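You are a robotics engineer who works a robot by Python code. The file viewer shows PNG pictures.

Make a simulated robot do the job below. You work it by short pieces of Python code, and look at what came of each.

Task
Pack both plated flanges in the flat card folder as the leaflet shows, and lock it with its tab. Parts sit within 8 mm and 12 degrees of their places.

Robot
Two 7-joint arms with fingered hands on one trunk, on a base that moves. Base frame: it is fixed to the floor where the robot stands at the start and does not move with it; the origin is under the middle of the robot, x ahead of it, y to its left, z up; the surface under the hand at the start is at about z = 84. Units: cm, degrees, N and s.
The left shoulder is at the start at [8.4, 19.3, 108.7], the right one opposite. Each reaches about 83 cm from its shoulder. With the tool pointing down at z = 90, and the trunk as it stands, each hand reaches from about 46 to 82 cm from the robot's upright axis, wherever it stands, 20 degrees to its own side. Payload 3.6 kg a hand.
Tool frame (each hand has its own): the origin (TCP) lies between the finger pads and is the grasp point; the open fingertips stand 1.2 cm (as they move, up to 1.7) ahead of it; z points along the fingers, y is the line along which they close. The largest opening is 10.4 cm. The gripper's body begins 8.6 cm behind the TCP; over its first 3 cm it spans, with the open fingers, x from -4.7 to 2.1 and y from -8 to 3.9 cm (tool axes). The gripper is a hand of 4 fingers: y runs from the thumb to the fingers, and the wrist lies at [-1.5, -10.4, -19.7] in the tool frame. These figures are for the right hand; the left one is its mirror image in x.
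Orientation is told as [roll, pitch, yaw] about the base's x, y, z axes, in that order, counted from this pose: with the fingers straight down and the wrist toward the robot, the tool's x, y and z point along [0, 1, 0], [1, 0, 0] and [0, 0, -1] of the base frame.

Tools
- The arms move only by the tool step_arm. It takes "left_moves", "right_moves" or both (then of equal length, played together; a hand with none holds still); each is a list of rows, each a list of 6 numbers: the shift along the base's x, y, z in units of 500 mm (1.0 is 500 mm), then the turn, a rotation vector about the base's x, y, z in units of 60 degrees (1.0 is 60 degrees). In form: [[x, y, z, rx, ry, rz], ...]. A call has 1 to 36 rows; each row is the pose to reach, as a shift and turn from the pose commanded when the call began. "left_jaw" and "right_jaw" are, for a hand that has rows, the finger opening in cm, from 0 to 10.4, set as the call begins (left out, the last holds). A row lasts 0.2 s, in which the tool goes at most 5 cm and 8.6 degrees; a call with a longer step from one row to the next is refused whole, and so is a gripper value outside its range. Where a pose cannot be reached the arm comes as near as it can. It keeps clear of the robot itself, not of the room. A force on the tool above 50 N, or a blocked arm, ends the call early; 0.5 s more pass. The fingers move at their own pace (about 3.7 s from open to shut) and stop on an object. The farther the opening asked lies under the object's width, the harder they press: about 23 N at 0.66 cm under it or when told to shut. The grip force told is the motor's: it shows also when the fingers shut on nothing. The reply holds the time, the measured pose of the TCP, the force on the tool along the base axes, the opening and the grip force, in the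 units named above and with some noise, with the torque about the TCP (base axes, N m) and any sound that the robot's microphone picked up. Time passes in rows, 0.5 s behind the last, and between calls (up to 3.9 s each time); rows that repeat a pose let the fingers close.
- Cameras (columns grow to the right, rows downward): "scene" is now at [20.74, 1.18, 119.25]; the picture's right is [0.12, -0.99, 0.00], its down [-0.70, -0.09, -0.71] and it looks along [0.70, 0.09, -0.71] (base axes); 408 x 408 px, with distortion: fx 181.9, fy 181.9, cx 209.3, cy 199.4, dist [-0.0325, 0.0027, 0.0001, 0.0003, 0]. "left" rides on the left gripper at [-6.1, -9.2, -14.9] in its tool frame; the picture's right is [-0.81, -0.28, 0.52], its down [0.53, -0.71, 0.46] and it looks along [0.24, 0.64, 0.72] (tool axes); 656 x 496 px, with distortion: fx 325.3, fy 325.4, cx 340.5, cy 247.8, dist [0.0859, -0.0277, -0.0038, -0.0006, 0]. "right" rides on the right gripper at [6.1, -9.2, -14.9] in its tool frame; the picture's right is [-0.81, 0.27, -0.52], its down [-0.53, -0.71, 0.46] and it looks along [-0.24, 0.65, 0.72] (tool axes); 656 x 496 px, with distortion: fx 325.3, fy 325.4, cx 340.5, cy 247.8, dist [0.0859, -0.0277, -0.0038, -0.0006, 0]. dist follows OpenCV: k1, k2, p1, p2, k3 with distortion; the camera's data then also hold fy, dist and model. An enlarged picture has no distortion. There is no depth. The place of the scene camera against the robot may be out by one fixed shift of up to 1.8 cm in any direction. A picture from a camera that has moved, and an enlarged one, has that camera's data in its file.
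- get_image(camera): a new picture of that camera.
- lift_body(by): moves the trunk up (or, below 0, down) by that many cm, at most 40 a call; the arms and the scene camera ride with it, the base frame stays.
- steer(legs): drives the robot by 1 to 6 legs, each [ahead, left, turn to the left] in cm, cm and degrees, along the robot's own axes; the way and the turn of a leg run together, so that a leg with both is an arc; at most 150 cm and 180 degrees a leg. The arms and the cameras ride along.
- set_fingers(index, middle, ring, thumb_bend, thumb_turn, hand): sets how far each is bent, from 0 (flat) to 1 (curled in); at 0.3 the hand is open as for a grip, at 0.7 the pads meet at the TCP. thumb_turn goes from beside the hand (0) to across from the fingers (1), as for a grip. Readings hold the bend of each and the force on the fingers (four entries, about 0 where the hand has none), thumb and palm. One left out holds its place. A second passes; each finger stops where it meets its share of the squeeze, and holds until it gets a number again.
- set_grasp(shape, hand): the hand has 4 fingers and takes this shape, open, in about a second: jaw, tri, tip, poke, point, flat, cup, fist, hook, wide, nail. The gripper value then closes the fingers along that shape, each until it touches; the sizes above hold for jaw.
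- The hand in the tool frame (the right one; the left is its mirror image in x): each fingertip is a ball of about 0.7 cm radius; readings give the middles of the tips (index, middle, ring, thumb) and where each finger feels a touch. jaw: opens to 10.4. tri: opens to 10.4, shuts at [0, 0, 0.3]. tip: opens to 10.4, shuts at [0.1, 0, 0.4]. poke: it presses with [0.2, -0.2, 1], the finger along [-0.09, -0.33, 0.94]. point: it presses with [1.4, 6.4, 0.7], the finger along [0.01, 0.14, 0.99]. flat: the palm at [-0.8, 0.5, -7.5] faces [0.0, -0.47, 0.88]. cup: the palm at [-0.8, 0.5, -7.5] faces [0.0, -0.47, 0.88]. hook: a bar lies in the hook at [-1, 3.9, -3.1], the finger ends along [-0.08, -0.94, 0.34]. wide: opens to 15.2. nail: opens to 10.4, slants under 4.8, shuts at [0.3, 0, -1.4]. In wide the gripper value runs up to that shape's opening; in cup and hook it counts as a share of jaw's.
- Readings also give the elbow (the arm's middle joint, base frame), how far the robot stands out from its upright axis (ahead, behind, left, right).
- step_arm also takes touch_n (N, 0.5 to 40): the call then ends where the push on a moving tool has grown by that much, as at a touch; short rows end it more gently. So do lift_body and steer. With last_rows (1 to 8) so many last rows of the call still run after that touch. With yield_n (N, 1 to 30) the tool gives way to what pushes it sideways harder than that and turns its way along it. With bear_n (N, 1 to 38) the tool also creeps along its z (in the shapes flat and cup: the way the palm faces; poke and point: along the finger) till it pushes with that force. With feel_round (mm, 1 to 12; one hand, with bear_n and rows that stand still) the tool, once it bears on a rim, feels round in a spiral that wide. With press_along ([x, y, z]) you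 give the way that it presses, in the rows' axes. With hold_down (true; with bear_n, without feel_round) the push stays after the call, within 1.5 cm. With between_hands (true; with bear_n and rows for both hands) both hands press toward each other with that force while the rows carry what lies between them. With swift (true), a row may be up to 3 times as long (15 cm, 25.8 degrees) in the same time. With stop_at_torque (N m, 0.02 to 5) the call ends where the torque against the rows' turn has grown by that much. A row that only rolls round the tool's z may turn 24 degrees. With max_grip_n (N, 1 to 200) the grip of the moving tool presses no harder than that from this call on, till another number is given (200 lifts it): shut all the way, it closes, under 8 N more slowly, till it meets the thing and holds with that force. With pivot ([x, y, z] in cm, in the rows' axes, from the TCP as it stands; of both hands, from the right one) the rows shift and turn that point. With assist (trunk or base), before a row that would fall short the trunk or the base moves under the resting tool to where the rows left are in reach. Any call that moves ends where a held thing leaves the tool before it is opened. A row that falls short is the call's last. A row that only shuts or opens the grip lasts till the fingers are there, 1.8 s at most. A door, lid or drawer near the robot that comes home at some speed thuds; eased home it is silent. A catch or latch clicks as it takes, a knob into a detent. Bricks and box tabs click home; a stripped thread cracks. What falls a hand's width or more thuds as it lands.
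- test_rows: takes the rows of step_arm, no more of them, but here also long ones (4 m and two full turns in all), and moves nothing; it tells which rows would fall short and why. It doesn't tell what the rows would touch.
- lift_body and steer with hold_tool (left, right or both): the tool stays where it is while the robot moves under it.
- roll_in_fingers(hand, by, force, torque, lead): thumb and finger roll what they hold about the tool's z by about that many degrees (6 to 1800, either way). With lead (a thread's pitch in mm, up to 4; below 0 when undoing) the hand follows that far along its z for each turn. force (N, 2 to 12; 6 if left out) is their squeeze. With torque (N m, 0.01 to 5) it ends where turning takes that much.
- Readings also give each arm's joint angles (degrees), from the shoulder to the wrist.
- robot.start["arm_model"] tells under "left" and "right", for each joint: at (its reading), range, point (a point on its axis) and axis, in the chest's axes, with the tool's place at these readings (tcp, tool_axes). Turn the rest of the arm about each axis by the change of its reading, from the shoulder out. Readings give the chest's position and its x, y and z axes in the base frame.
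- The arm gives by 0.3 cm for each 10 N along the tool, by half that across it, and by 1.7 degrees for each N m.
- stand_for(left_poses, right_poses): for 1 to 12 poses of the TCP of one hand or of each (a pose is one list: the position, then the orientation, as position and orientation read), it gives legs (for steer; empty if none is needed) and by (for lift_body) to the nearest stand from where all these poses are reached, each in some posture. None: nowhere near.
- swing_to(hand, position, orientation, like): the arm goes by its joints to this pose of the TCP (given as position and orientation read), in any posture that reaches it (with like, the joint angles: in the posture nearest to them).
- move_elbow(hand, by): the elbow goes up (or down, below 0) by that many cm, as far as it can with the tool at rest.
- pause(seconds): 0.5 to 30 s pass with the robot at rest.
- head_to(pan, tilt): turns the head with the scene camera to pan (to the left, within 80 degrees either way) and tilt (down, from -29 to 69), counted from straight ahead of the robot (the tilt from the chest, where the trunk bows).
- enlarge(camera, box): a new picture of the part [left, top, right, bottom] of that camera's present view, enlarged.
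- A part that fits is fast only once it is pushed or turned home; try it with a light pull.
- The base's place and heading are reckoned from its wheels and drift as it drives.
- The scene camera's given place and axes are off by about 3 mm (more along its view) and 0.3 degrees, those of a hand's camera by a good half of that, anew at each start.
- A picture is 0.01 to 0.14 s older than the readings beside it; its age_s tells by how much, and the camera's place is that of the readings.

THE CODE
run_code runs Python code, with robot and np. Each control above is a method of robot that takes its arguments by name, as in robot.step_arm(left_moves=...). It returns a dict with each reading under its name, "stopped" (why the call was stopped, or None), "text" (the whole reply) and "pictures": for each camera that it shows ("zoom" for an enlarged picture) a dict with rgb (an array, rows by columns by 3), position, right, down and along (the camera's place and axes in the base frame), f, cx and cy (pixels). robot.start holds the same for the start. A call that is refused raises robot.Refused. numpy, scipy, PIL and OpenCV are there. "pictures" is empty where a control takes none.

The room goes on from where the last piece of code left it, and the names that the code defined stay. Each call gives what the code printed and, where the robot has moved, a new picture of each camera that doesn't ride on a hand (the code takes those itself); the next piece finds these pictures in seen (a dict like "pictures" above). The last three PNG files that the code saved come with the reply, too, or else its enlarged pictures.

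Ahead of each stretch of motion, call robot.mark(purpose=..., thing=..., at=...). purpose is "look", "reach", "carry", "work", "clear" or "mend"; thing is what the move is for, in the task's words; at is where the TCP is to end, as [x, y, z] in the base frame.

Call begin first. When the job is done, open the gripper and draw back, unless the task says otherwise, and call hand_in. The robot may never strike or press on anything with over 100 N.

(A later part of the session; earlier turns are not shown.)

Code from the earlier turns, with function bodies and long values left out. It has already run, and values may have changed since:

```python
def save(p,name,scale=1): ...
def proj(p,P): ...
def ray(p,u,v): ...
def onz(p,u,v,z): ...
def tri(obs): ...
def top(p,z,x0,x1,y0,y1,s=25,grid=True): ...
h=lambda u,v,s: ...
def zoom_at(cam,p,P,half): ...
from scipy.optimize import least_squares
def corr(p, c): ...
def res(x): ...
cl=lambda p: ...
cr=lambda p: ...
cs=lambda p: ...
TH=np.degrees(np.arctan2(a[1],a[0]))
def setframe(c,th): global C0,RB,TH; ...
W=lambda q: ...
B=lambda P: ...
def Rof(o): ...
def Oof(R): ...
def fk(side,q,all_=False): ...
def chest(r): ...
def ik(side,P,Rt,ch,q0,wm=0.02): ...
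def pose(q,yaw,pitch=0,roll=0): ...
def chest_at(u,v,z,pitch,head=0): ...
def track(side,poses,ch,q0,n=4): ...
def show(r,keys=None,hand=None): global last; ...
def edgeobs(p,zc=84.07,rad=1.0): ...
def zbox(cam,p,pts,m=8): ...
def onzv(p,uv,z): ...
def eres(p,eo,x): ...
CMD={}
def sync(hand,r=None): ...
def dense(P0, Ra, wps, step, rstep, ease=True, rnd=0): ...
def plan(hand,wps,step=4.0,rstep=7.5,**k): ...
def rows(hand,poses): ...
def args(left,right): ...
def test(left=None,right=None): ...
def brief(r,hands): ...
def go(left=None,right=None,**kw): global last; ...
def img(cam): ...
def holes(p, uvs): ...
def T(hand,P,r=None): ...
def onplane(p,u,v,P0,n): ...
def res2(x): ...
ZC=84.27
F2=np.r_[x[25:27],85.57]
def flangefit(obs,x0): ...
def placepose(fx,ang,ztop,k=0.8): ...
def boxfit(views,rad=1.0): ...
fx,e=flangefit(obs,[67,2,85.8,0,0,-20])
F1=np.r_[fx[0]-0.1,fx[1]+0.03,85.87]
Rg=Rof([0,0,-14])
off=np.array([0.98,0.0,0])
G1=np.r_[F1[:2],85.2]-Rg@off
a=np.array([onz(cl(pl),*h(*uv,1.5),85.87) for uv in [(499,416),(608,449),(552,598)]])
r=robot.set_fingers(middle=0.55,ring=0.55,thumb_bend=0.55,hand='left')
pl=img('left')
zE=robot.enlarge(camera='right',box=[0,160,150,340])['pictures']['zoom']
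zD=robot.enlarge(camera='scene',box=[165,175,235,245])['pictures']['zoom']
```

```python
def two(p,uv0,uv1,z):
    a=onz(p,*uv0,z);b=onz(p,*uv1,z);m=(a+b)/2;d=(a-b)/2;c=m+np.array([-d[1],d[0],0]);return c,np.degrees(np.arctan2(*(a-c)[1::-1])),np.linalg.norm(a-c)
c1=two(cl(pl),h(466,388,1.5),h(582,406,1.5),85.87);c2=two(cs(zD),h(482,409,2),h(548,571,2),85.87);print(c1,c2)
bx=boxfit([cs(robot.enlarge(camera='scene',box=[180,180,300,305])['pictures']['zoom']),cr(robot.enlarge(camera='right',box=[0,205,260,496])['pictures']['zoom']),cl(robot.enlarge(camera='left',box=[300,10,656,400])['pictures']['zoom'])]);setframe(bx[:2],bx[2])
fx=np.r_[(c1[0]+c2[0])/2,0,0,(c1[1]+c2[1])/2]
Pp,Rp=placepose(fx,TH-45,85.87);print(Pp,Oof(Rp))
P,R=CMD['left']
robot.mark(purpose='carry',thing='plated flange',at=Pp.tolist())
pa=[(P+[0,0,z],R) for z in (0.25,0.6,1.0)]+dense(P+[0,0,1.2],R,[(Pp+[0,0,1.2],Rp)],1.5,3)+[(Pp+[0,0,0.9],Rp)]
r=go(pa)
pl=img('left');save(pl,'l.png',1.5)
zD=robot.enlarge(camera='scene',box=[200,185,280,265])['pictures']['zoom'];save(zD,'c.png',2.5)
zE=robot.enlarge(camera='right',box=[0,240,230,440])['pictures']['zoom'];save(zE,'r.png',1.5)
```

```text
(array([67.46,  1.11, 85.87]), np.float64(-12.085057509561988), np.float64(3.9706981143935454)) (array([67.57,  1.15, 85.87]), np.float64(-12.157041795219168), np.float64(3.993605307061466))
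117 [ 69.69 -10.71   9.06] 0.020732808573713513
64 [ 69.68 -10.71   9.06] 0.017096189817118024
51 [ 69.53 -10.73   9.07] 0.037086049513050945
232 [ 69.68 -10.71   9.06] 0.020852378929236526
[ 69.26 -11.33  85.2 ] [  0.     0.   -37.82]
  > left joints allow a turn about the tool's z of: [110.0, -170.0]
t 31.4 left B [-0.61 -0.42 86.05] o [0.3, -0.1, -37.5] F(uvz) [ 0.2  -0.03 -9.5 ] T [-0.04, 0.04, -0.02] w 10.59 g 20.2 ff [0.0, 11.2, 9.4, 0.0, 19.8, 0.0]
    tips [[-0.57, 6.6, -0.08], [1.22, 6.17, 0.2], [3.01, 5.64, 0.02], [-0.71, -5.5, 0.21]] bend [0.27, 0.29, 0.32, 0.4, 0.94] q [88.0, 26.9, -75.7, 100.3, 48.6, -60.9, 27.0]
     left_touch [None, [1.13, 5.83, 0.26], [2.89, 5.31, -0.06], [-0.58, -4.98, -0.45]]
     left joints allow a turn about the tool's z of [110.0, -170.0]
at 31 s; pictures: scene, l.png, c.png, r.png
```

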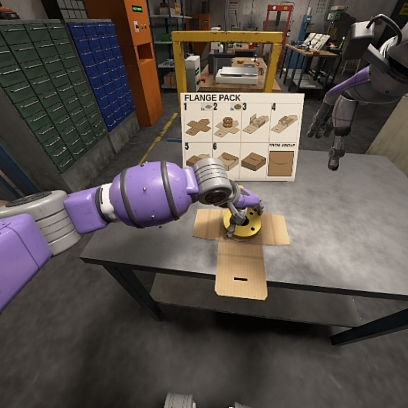

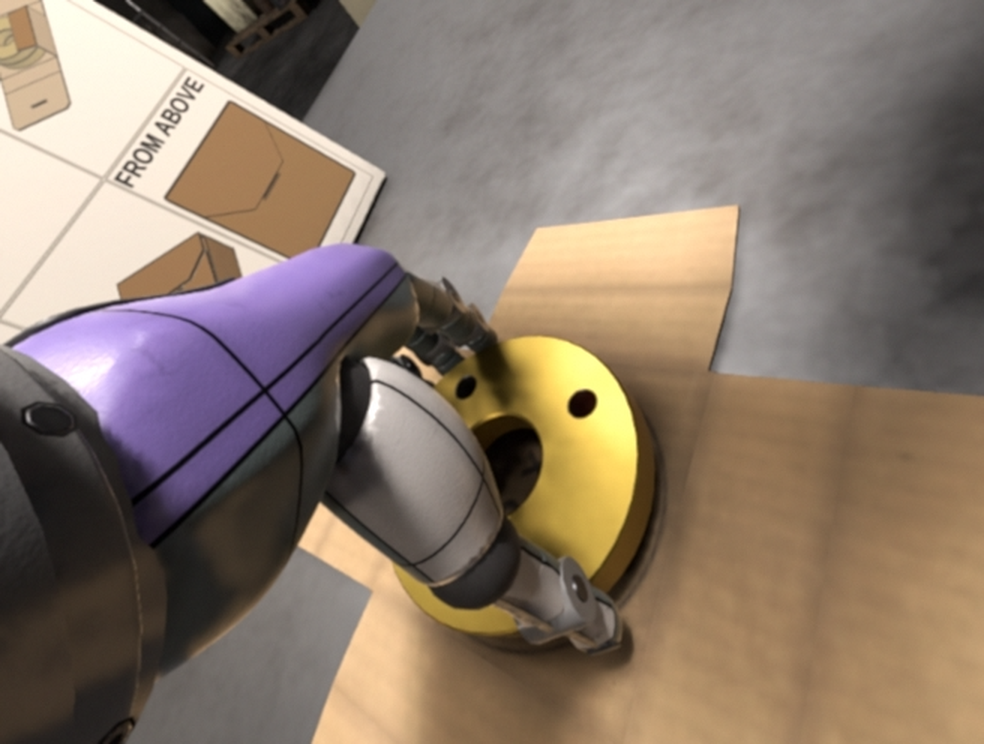

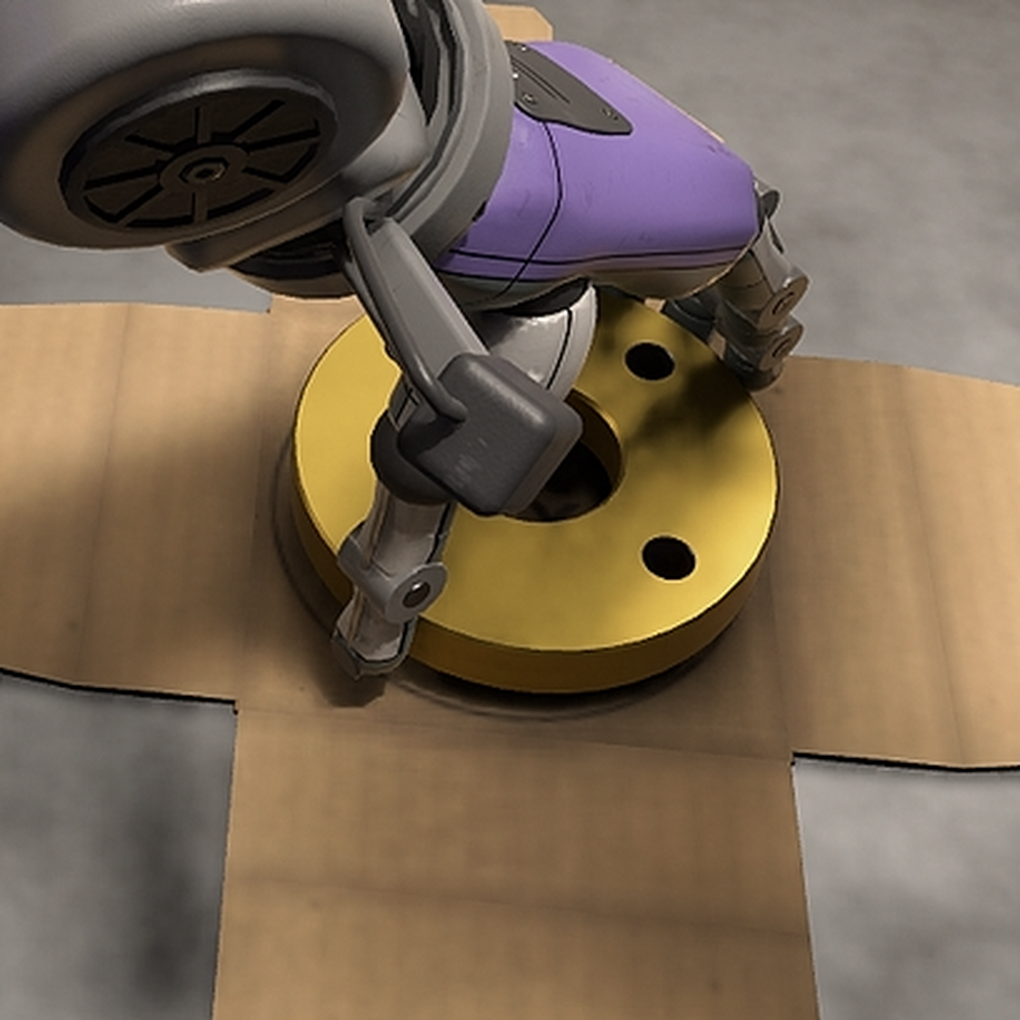

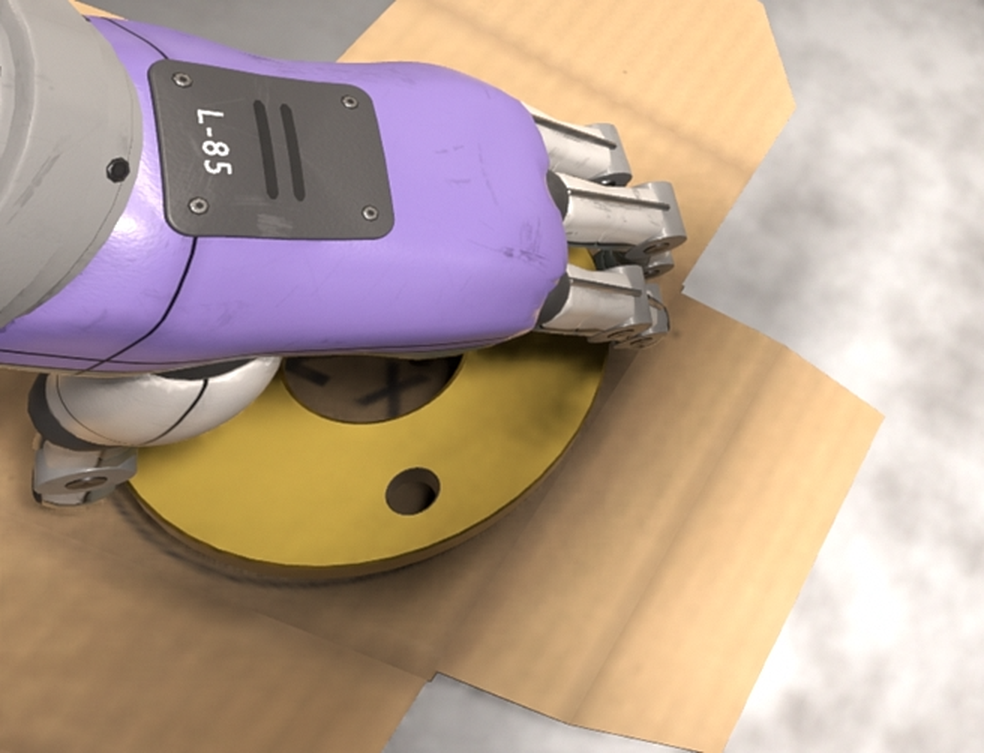

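```python
X,e=tri([(cs(zD),*h(669,557,2.5)),(cr(zE),*h(412,491,1.5)),(cl(pl),*h(582,403,1.5))]);print(B(X),e)
c2=two(cs(zD),h(650,361,2.5),h(669,557,2.5),X[2]);c1=two(cl(pl),h(466,388,1.5),h(582,403,1.5),X[2]);print(B(c1[0]),c1[1:],B(c2[0]),c2[1:])
def circ(p,uvs,z,r=5.42):
    P=np.array([B(onz(p,*uv,z))[:2] for uv in uvs]);s=least_squares(lambda c:np.linalg.norm(P-c,axis=1)-r,P.mean(0)*0);return s.x,s.fun
print(circ(cs(zD),[h(*uv,2.5) for uv in [(295,445),(330,345),(450,632),(560,649),(680,620),(777,485),(750,392)]],X[2]))
print(circ(cr(zE),[h(*uv,1.5) for uv in [(150,510),(310,566),(450,532),(550,450),(604,370)]],X[2]))
print(B(onz(cs(zD),*h(234,701,2.5),ZC)),B(onz(cs(zD),*h(793,753,2.5),ZC)),B(onz(cr(zE),*h(436,672,1.5),ZC)))
```

```text
[-2.79 -3.13 86.74] [0.04, 0.04, 0.07]
[-0.16 -0.27 86.74] (np.float64(-34.4067740019627), np.float64(3.9375982270630336)) [ 0.02 -0.28 86.74] (np.float64(-34.85004547073668), np.float64(3.9866360221672514))
(array([ 0.01, -0.27]), array([ 0.01, -0.03,  0.11, -0.01, -0.1 ,  0.01,  0.07]))
(array([ 0.02, -0.13]), array([ 0.02,  0.06, -0.01, -0.14,  0.14]))
[-5.82  6.05 84.27] [-5.82 -6.03 84.27] [-5.84 -5.98 84.27]
at 31 s; pictures: none, as the robot has not moved
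```

```python
Pq=Pp+RB@[-0.06,0.2,0.0]
r=go([(Pq+[0,0,z],Rp) for z in (0.55,0.25,0.05,-0.02)])
robot.mark(purpose='clear',thing='plated flange',at=(Pq+[0,0,4]).tolist())
r=go([CMD['left']],left_jaw=12.4)
if r['left_width']>11.8:
    Rg=Rof([0,0,2]);off=np.array([0.7,0.1,0]);G2=np.r_[F2[:2],84.92]-Rg@off
    robot.mark(purpose='reach',thing='second plated flange',at=G2.tolist())
    pa=plan('left',[(Pq+[0,0,5],Rp),(W([6,22,91]),Rof([0,0,-10])),(G2+[0,0,6],Rg),(G2+[0,0,3],Rg)],step=3.5,rnd=1.0)
    r=go(pa)
pl=img('left');save(pl,'l.png',1.5)
zD=robot.enlarge(camera='scene',box=[200,185,280,265])['pictures']['zoom'];save(zD,'c.png',2.5)
```

```text
> left joints allow a turn about the tool's z of: [110.0, -170.0]
t 32.5 left B [-0.48 -0.22 85.32] o [0.2, 0.1, -37.6] F(uvz) [-0.55  1.   -4.3 ] T [0.08, 0.16, -0.03] w 10.62 g 20.3 ff [0.0, 10.9, 9.0, 0.1, 20.7, 0.0]
    tips [[-0.57, 6.6, -0.08], [1.22, 6.17, 0.2], [3.01, 5.64, 0.02], [-0.69, -5.6, 0.2]] bend [0.27, 0.29, 0.32, 0.4, 0.94] q [87.3, 27.1, -76.0, 99.8, 48.3, -60.2, 26.6]
     left_touch [None, [1.22, 5.77, 0.15], [2.77, 5.28, -0.05], [-0.58, -4.96, -0.42]]
     left joints allow a turn about the tool's z of [110.0, -170.0]
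  > left joints allow a turn about the tool's z of: [110.0, -170.0]
t 34.0 left B [-0.54 -0.08 85.12] o [0.4, -0.1, -37.5] F(uvz) [-0.04  0.41 -0.1 ] T [0.04, 0.01, -0.03] w 12.64 g 0.0 ff [0.1, 0.0, 0.0, 0.0, 0.0, 0.0]
    tips [[-0.57, 6.9, -0.46], [1.11, 6.89, -0.15], [2.8, 6.9, -0.53], [-0.05, -6.98, -0.42]] bend [0.25, 0.25, 0.24, 0.01, 1.0] q [86.9, 27.3, -76.0, 100.0, 47.6, -59.9, 26.7]
     left_mean force [-0.26, -0.05, 0.04]
     left joints allow a turn about the tool's z of [110.0, -170.0]
  > left joints allow a turn about the tool's z of: [40.0, -90.0]
t 37.2 left B [16.47 32.09 87.91] o [0.3, -0.3, 1.8] F(uvz) [-0.3   0.05 -0.1 ] T [-0.05, -0.01, 0.01] w 12.63 g 0.1 ff [0.1, 0.0, 0.0, 0.0, 0.1, 0.0]
    tips [[-0.57, 6.9, -0.46], [1.11, 6.89, -0.15], [2.8, 6.9, -0.53], [-0.05, -6.98, -0.42]] bend [0.25, 0.25, 0.24, 0.01, 1.0] q [92.0, 42.8, -64.7, 65.9, 60.5, -53.4, 16.0]
     left joints allow a turn about the tool's z of [40.0, -90.0]
at 37 s; pictures: scene, l.png, c.png
```

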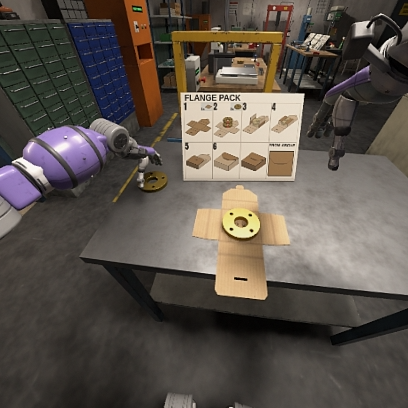

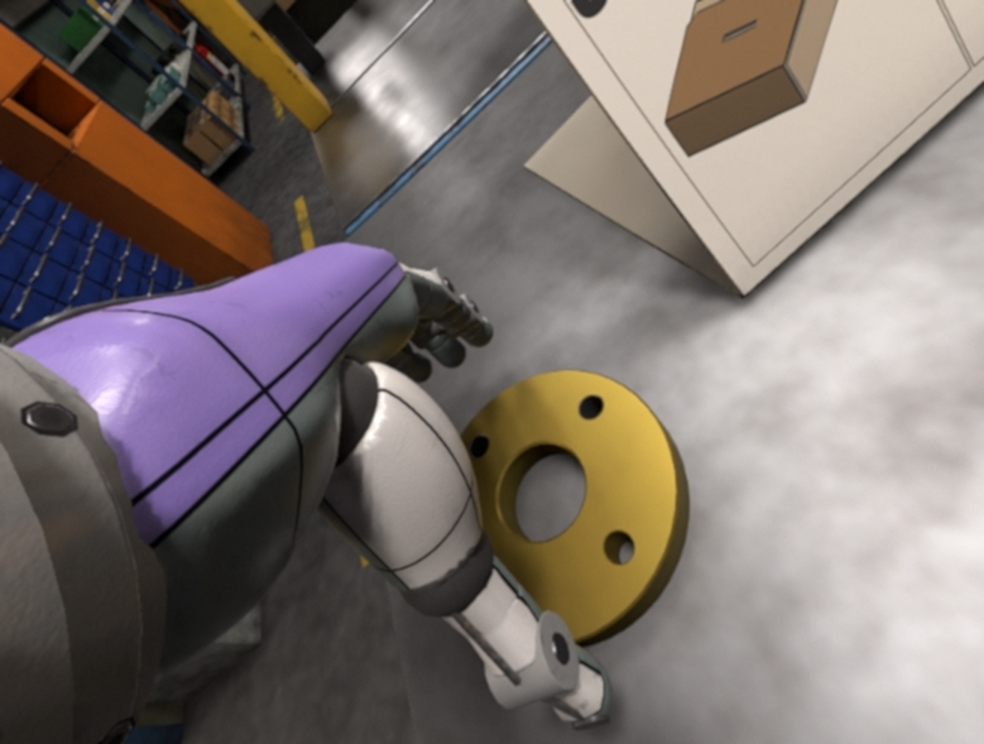

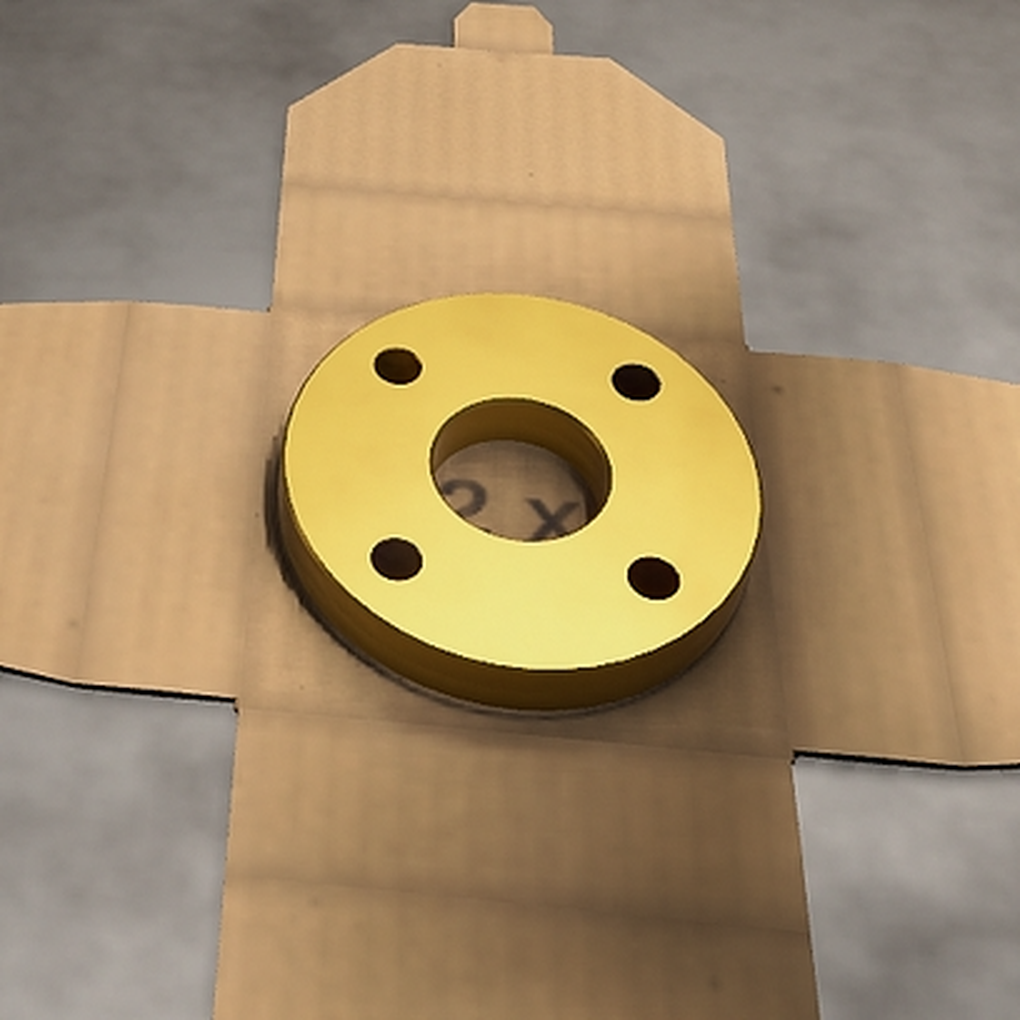

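```python
a=np.array([B(onz(cs(zD),*h(*uv,2.5),85.87)) for uv in [(636,382),(654,578),(396,559),(398,366)]]);print(a.mean(0))
a=np.array([onz(cl(pl),*h(*uv,1.5),85.57) for uv in [(479,447),(591,407),(619,547)]]);print((a[0]+a[2])/2,F2)
r=go(plan('left',[(G2,Rg)],step=1.1),left_jaw=11.9)
r=robot.set_fingers(middle=0.55,ring=0.55,thumb_bend=0.55,hand='left');last=r;brief(r,['left'])
pl=img('left');save(pl,'l.png',1.5)
zD=robot.enlarge(camera='scene',box=[125,145,185,205])['pictures']['zoom'];save(zD,'c.png',2)
```

```text
[ 0.02 -0.08 85.87]
[80.8  23.79 85.57] [80.88 23.86 85.57]
  > left joints allow a turn about the tool's z of: [40.0, -90.0]
t 38.5 left B [16.28 31.8  85.07] o [0.4, -0.2, 1.8] F(uvz) [-0.39 -0.55 -0.1 ] T [0.02, 0.04, -0.01] w 11.81 g 0.0 ff [0.0, 0.0, 0.1, 0.1, 0.0, 0.0]
    tips [[-0.62, 6.55, -0.07], [1.17, 6.57, -0.01], [2.78, 6.67, -0.28], [0.0, -6.56, -0.2]] bend [0.27, 0.26, 0.25, 0.08, 0.98] q [89.2, 41.5, -64.8, 63.9, 59.1, -50.1, 16.0]
     left joints allow a turn about the tool's z of [40.0, -90.0]
t 39.7 left B [16.39 31.91 85.01] o [0.4, 0.0, 1.6] F(uvz) [1.2  0.52 3.4 ] T [-0.03, 0.1, -0.02] w 11.16 g 15.5 ff [0.0, 8.5, 7.6, 0.0, 15.2, 0.0]
    tips [[-0.63, 6.56, -0.05], [1.26, 5.77, 0.29], [3.05, 5.14, 0.06], [-0.31, -6.1, 0.09]] bend [0.27, 0.31, 0.35, 0.34, 0.96] q [89.4, 41.5, -64.7, 63.6, 59.5, -50.3, 15.5]
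     left_mean force [0.7, 0.03, 1.85]
     left_touch [None, [1.1, 5.46, 0.34], [2.89, 4.76, 0.04], [-0.21, -5.47, -0.55]]
at 40 s; pictures: scene, l.png, c.png
```

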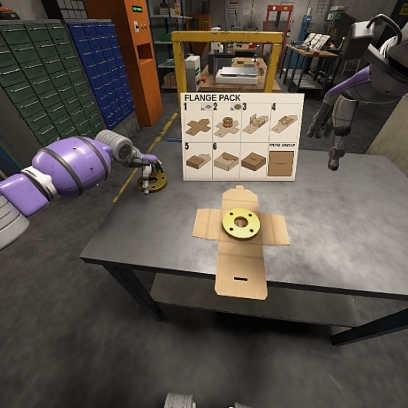

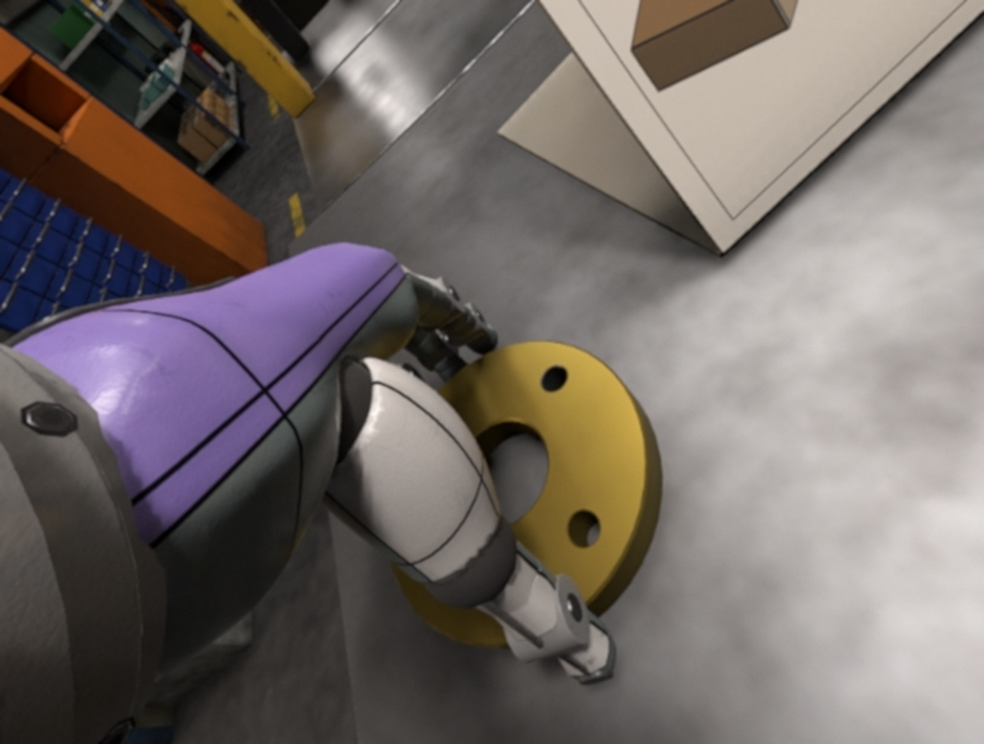

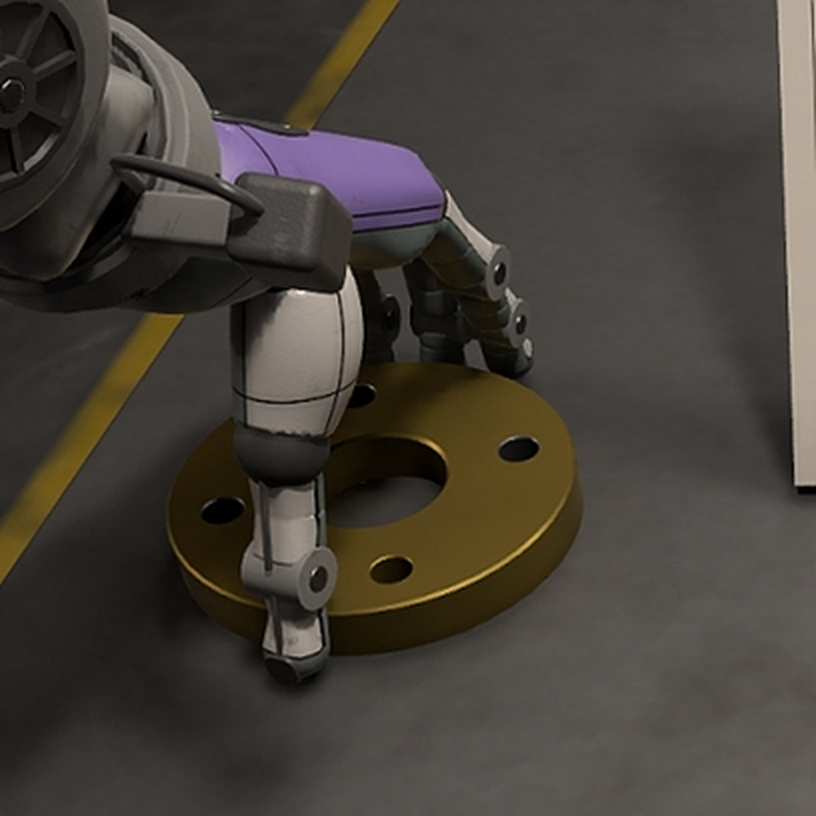

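```python
r=robot.set_fingers(thumb_bend=0.62,hand='left');last=r;brief(r,['left'])
pl=img('left');save(pl,'l.png',1.5)
zD=robot.enlarge(camera='scene',box=[125,145,185,205])['pictures']['zoom'];save(zD,'c.png',2)
```

```text
t 40.6 left B [16.12 31.85 85.06] o [0.5, 0.2, 1.6] F(uvz) [-1.82  1.3   3.5 ] T [-0.01, 0.19, -0.09] w 10.97 g 19.3 ff [0.0, 9.4, 9.0, 0.0, 20.7, 0.1]
    tips [[-0.63, 6.56, -0.05], [1.16, 5.99, 0.3], [2.98, 5.32, 0.18], [-0.36, -5.86, 0.07]] bend [0.27, 0.3, 0.34, 0.37, 0.95] q [89.4, 41.6, -64.8, 63.7, 59.6, -50.6, 15.4]
     left_mean force [-1.35, 0.69, 3.31]
     left_touch [None, [1.09, 5.56, 0.27], [2.77, 4.97, 0.12], [-0.32, -5.32, -0.45]]
at 41 s; pictures: scene, l.png, c.png
```

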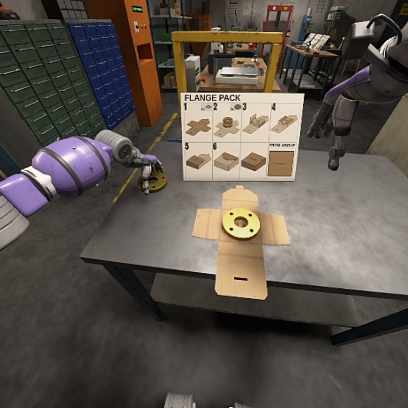

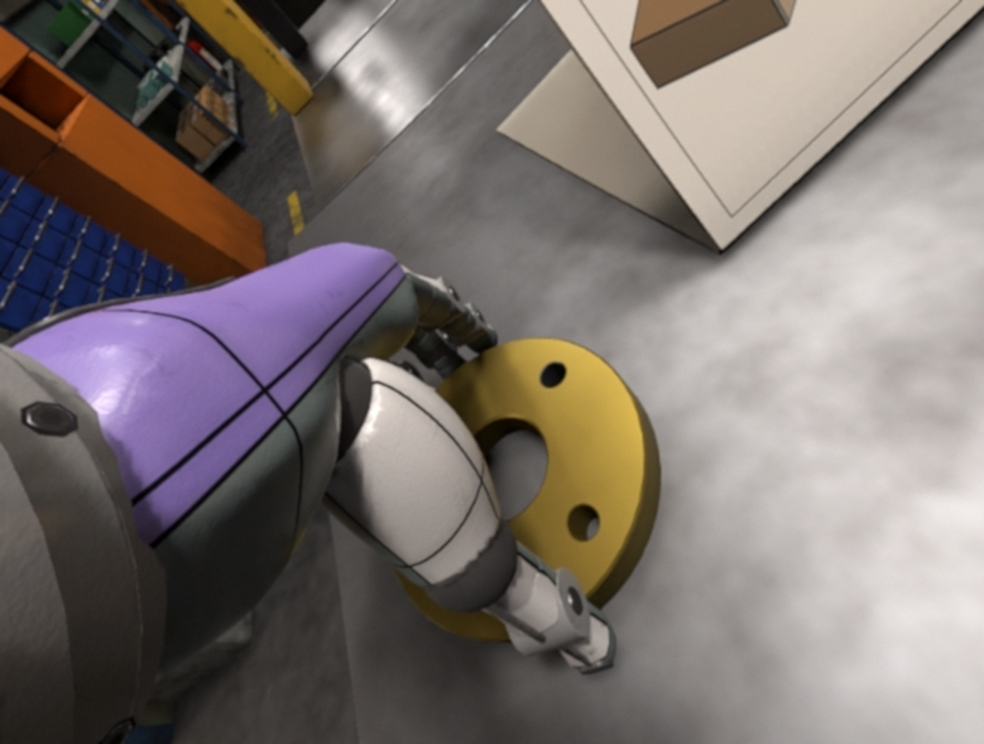

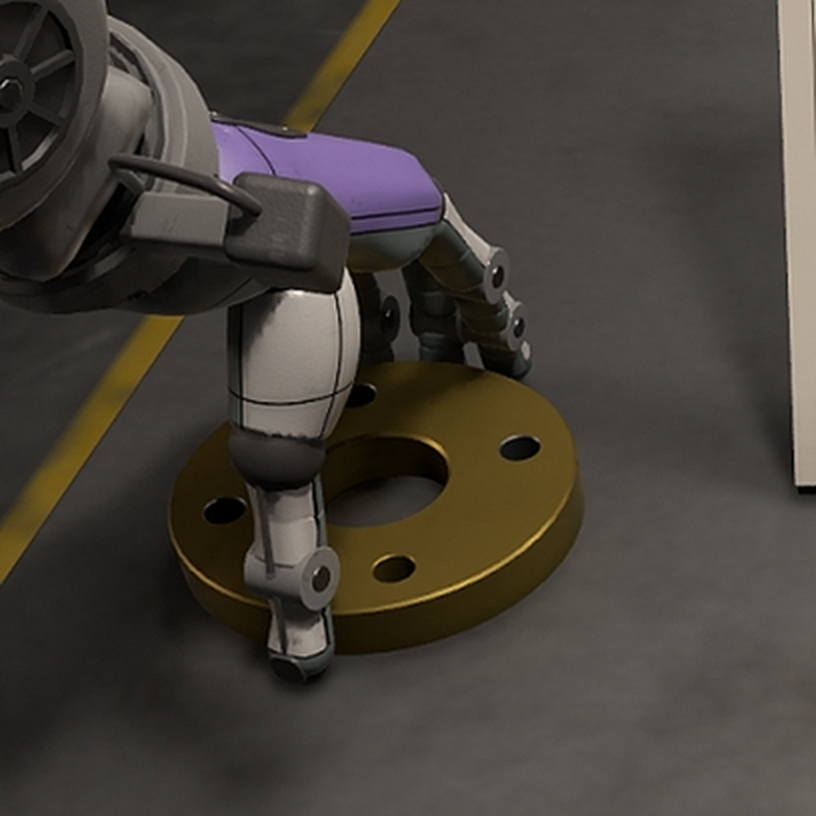

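```python
c1=two(cl(pl),h(553,375,1.5),h(583,522,1.5),85.57);a=np.array([onz(cs(zD),*h(*uv,2),85.57) for uv in [(520,448),(394,568),(224,510)]]);print(c1,(a[0]+a[2])/2)
fx=np.r_[(c1[0]+(a[0]+a[2])/2)/2,0,0,c1[1]]
Pp,Rp=placepose(fx,TH-135,87.47);print(Pp,Oof(Rp))
P,R=CMD['left']
robot.mark(purpose='carry',thing='second plated flange',at=Pp.tolist())
pa=[(P+[0,0,z],R) for z in (0.25,0.6,1.0)]+dense(P+[0,0,1.2],R,[(W([5.5,21,86.3]),Rof([0,0,-25]))],1.8,4)
r=go(pa)
pl=img('left');save(pl,'l.png',1.5)
```

```text
(array([80.72, 23.77, 85.57]), np.float64(-54.86613924440315), np.float64(3.9718716714780347)) [80.72 23.78 85.57]
[ 69.13 -10.98  86.82] [  0.     0.   -69.08]
STOPPED: stopped in row 9 (left hand): the held thing left the tool; the commanded pose is now the measured one
  > left joints allow a turn about the tool's z of: [70.0, -140.0]
  > stopped in row 9 (left hand): the held thing left the tool; the commanded pose is now the measured one
t 43.2 left B [10.61 25.89 86.73] o [0.3, -1.3, -13.1] F(uvz) [-0.41 -0.64  0.4 ] T [-0.02, 0.01, -0.02] w 8.45 g 0.0 ff [0.0, 0.0, 0.0, 0.0, 0.0, 0.0]
    tips [[-0.63, 6.56, -0.05], [1.09, 3.71, 0.31], [2.98, 3.87, 0.16], [-0.06, -3.39, 0.23]] bend [0.27, 0.47, 0.45, 0.5, 0.99] q [86.7, 49.0, -65.9, 84.6, 62.0, -51.0, 13.7]
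     left joints allow a turn about the tool's z of [70.0, -140.0]
at 43 s; pictures: scene, l.png
```

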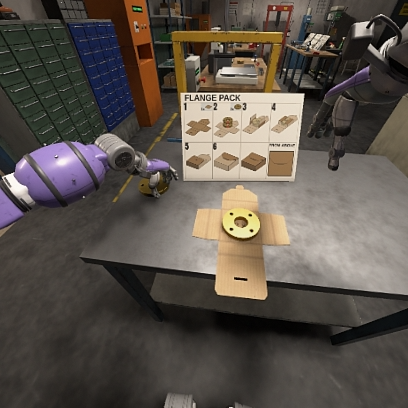

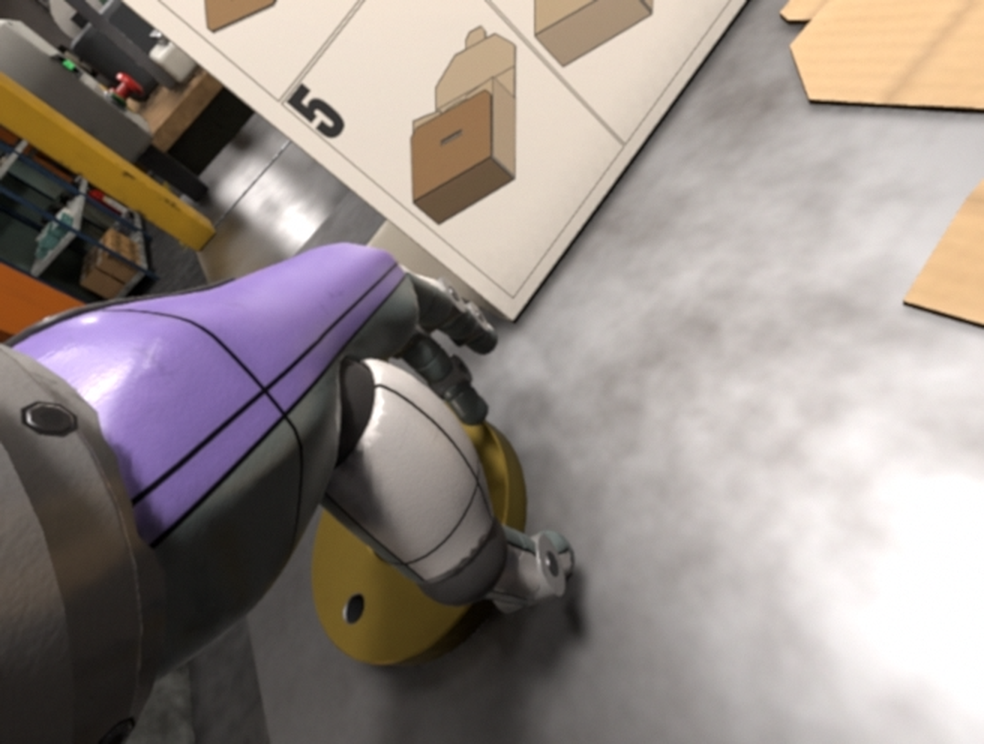

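```python
zD=robot.enlarge(camera='scene',box=[128,150,188,210])['pictures']['zoom'];save(zD,'c.png',2)
zA=robot.enlarge(camera='left',box=[190,270,390,450])['pictures']['zoom'];save(zA,'l.png',1.5)
```

```text
at 43 s; pictures: c.png, l.png
```

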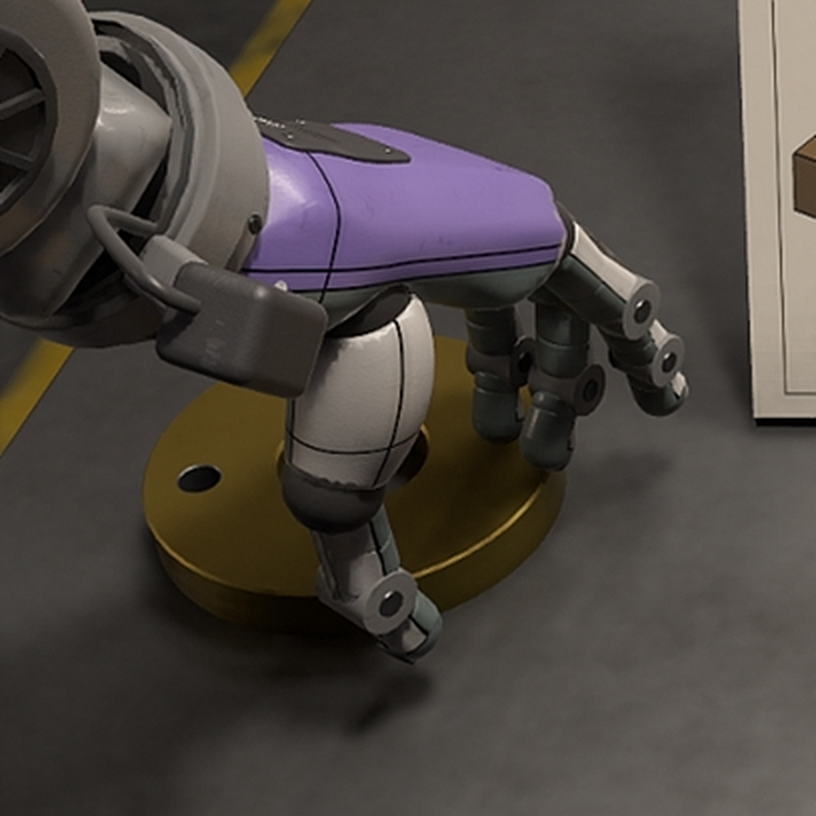

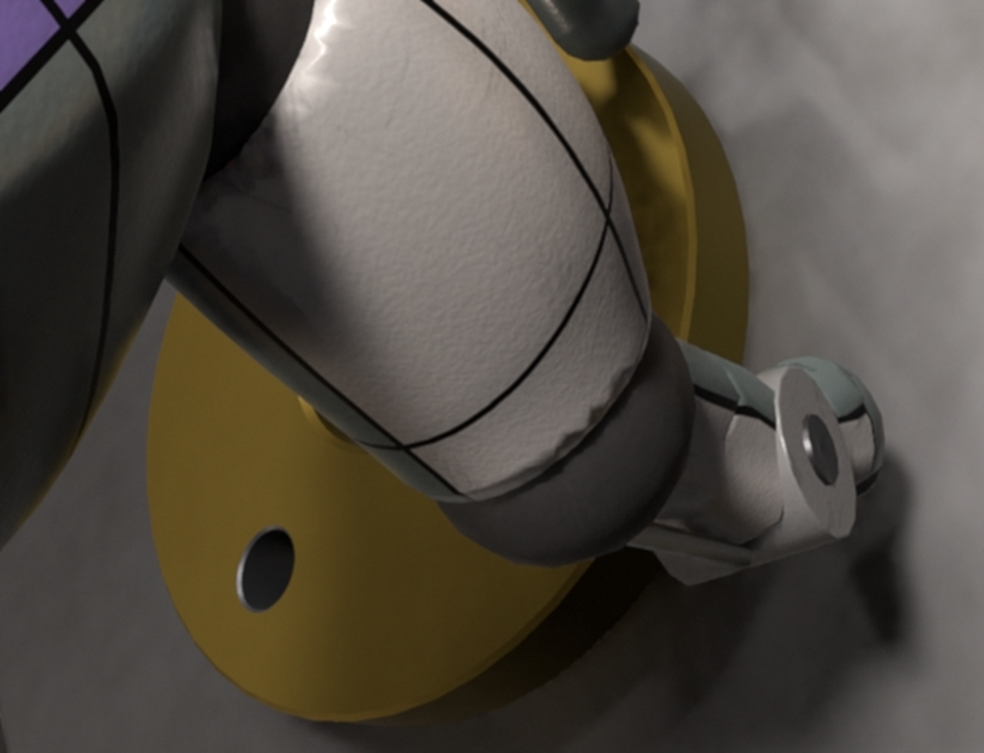

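```python
def circ(p,uvs,z,r=5.42):
    P=np.array([B(onz(p,*uv,z))[:2] for uv in uvs]);s=least_squares(lambda c:np.linalg.norm(P-c,axis=1)-r,P.mean(0));return s.x,s.fun
ca,e=circ(cl(zA),[h(*uv,1.5) for uv in [(650,85),(687,260),(560,593),(350,718),(190,630),(147,460),(172,300)]],85.57);print(ca,e)
cb,e=circ(cs(zD),[h(*uv,2) for uv in [(200,408),(142,500),(200,574),(310,591),(470,543),(535,478),(450,338)]],85.57);print(cb,e)
F2=W(np.r_[(ca+cb)/2,85.57])
Rg=Rof([0,0,-10]);off=np.array([0.7,0.75,0]);G2=np.r_[F2[:2],84.92]-Rg@off
robot.mark(purpose='mend',thing='second plated flange',at=G2.tolist())
P,R=CMD['left']
r=go(plan('left',[(P+[0,0.5,0.7],R),(G2+[0,0,2.6],Rg)],step=1.2,rnd=0.5),left_jaw=13.3)
pl=img('left');save(pl,'l.png',1.5)
```

```text
[14.55 31.22] [-0.02 -0.03  0.03  0.03 -0.05 -0.04  0.04]
[14.56 31.22] [-0.4   0.02  0.08 -0.06 -0.17 -0.2   0.03]
  > left joints allow a turn about the tool's z of: [50.0, -110.0]
t 44.8 left B [13.58 30.73 87.27] o [-0.3, 0.2, -9.9] F(uvz) [-0.11 -0.08 -0.3 ] T [-0.03, -0.03, 0.0] w 13.32 g 0.0 ff [0.0, 0.0, 0.1, 0.0, 0.0, 0.0]
    tips [[-0.62, 7.3, -0.72], [1.18, 7.44, -0.51], [2.88, 7.39, -0.81], [0.04, -7.34, -0.7]] bend [0.22, 0.22, 0.2, 0.0, 1.0] q [89.3, 46.9, -63.9, 71.7, 69.0, -52.2, 3.5]
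     left joints allow a turn about the tool's z of [50.0, -110.0]
at 45 s; pictures: scene, l.png
```

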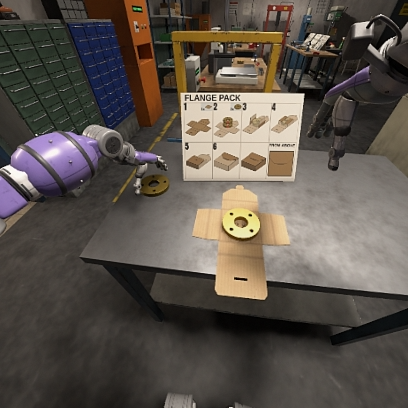

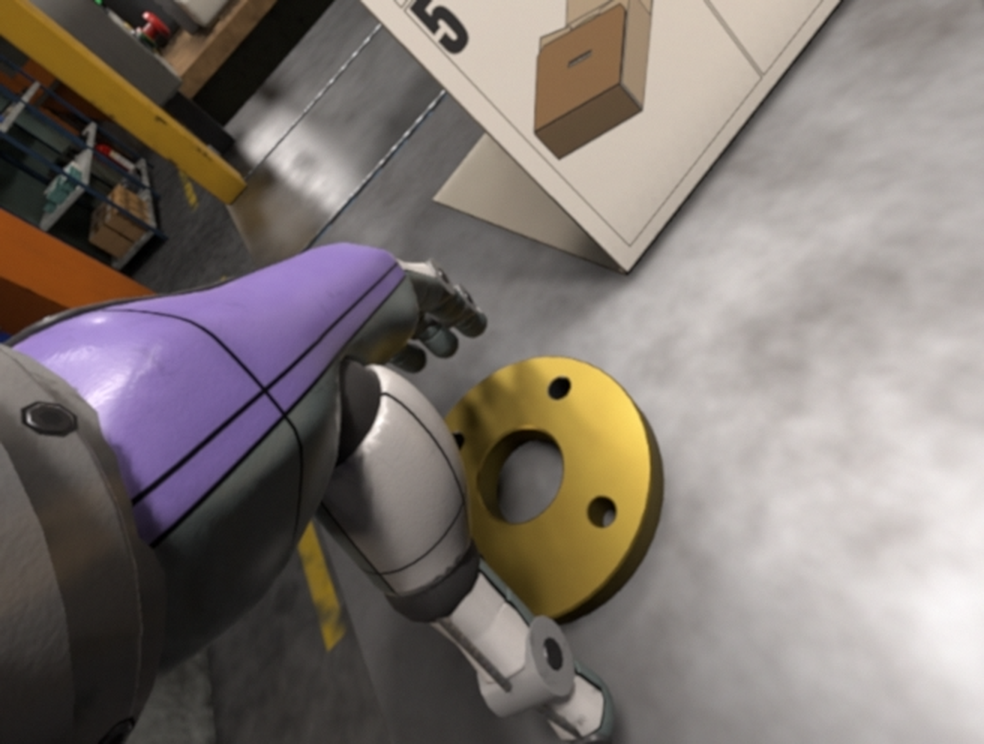

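```python
c1=two(cl(pl),h(559,388,1.5),h(601,512,1.5),85.57);print(c1,F2)
G2[2]=85.02
r=go(plan('left',[(G2,Rg)],step=1.1))
r=robot.set_fingers(middle=0.6,ring=0.6,thumb_bend=0.62,hand='left');last=r;brief(r,['left'])
pl=img('left');save(pl,'l.png',1.5)
zD=robot.enlarge(camera='scene',box=[125,148,185,208])['pictures']['zoom'];save(zD,'c.png',2)
```

```text
(array([79.15, 22.47, 85.57]), np.float64(-60.32304562455449), np.float64(3.9997864606617313)) [79.14 22.41 85.57]
  > left joints allow a turn about the tool's z of: [40.0, -110.0]
t 45.9 left B [13.6  30.79 85.1 ] o [-0.3, 0.2, -9.8] F(uvz) [-0.26 -0.36 -0.6 ] T [0.02, -0.02, -0.05] w 13.32 g 0.1 ff [0.0, 0.0, 0.0, 0.1, 0.0, 0.0]
    tips [[-0.62, 7.3, -0.72], [1.18, 7.44, -0.51], [2.88, 7.39, -0.81], [0.04, -7.34, -0.7]] bend [0.22, 0.22, 0.2, 0.0, 1.0] q [87.1, 45.7, -64.0, 69.5, 68.5, -49.4, 2.2]
     left joints allow a turn about the tool's z of [40.0, -110.0]
t 47.2 left B [13.73 30.86 85.11] o [-0.2, 0.4, -9.8] F(uvz) [ 1.39 -1.44  2.6 ] T [0.08, 0.18, 0.03] w 11.43 g 16.8 ff [0.0, 8.5, 9.6, 0.0, 16.2, 0.0]
    tips [[-0.62, 7.3, -0.72], [1.07, 6.55, 0.08], [3.01, 5.96, -0.15], [1.53, -5.42, 0.11]] bend [0.22, 0.27, 0.3, 0.07, 1.0] q [87.4, 45.6, -64.0, 69.4, 68.4, -49.9, 2.4]
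     left_mean force [0.73, -0.17, 1.11]
     left_touch [None, [1.14, 5.96, 0.14], [2.85, 5.55, -0.17], [1.3, -4.78, -0.43]]
at 47 s; pictures: scene, l.png, c.png
```

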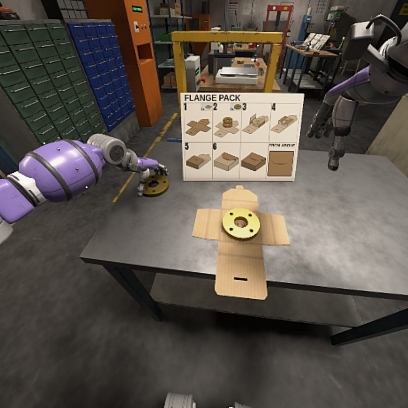

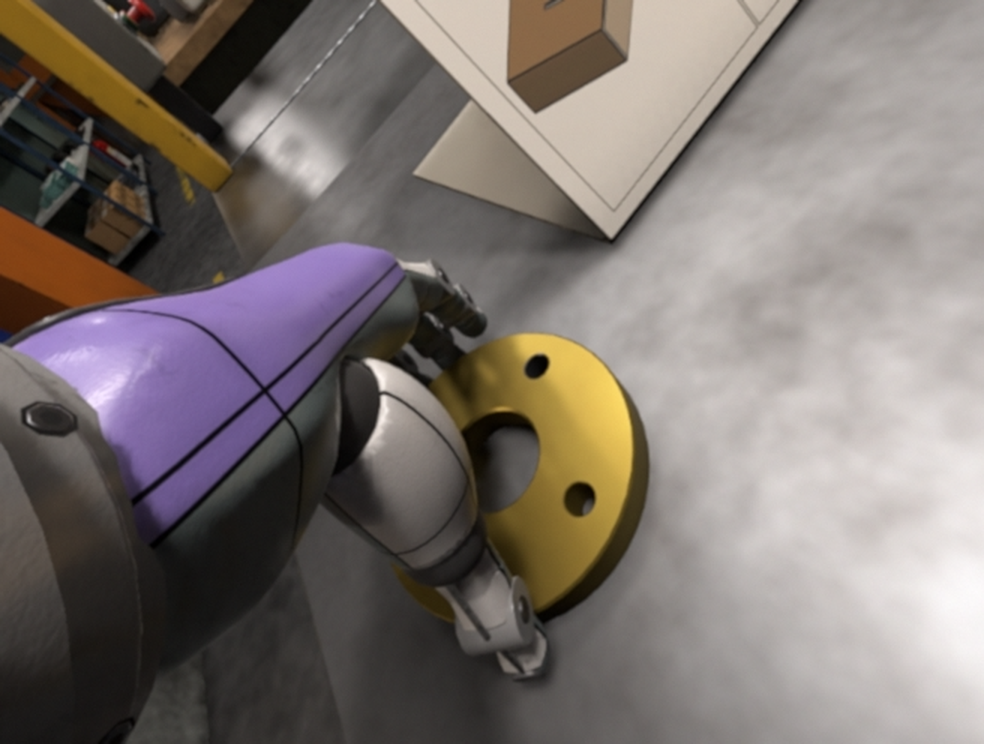

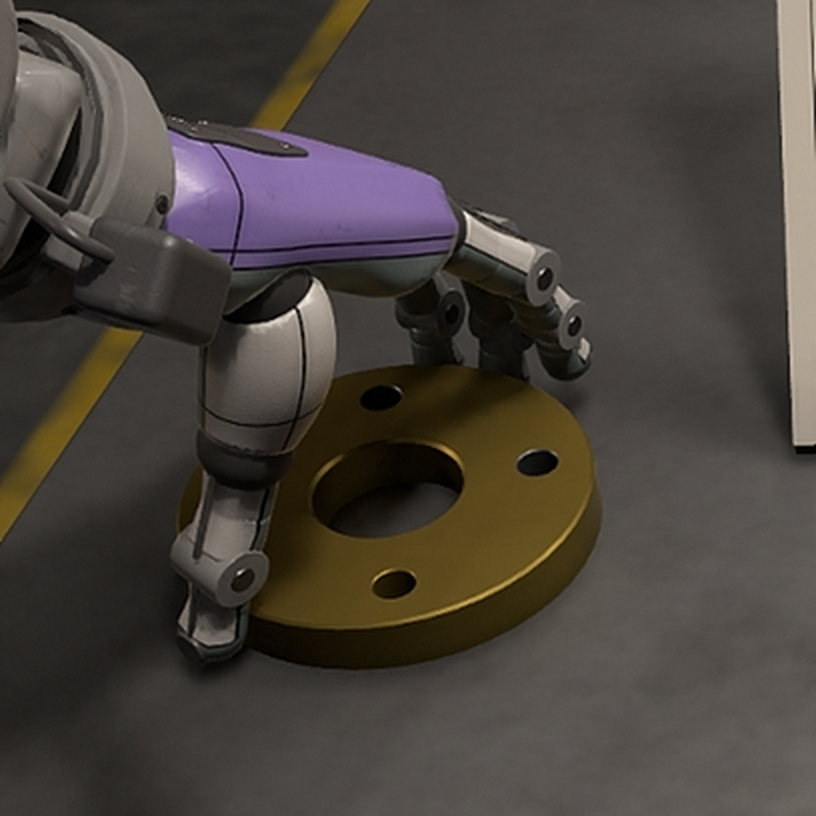

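```python
r=go([CMD['left']],left_jaw=12.0)
r=robot.set_fingers(index=0.2,middle=0.6,ring=0.6,thumb_bend=0.62,thumb_turn=0.98,hand='left');last=r;brief(r,['left'])
pl=img('left');save(pl,'l.png',1.5)
zD=robot.enlarge(camera='scene',box=[125,148,185,208])['pictures']['zoom'];save(zD,'c.png',2)
```

```text
> left joints allow a turn about the tool's z of: [40.0, -110.0]
t 47.9 left B [13.62 30.83 85.01] o [-0.2, 0.2, -10.0] F(uvz) [ 1.02  0.04 -0.3 ] T [0.02, -0.02, 0.02] w 11.99 g 0.0 ff [0.0, 0.3, 0.3, 0.0, 0.1, 0.0]
    tips [[-0.65, 7.35, -0.7], [1.13, 6.69, -0.09], [3.03, 6.33, -0.18], [1.56, -5.59, -0.01]] bend [0.21, 0.26, 0.28, 0.24, 1.0] q [87.2, 45.7, -64.0, 69.4, 68.5, -49.5, 2.3]
     left_mean force [0.62, -0.57, 1.93]
     left joints allow a turn about the tool's z of [40.0, -110.0]
t 49.2 left B [13.5  30.7  85.15] o [-0.2, 0.5, -9.6] F(uvz) [ 0.15 -2.25  3.6 ] T [0.06, 0.28, 0.25] w 11.51 g 17.8 ff [0.0, 8.7, 8.6, 0.1, 18.3, 0.0]
    tips [[-0.83, 7.34, -0.44], [1.26, 6.36, 0.21], [3.06, 5.91, 0.02], [0.28, -5.69, 0.22]] bend [0.19, 0.27, 0.31, 0.32, 1.0] q [87.4, 45.7, -64.0, 69.6, 68.3, -49.9, 2.8]
     left_mean force [0.2, 0.12, 2.51]
     left_touch [None, [1.2, 5.95, 0.23], [2.86, 5.51, 0.0], [0.3, -4.95, -0.39]]
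at 49 s; pictures: scene, l.png, c.png
```

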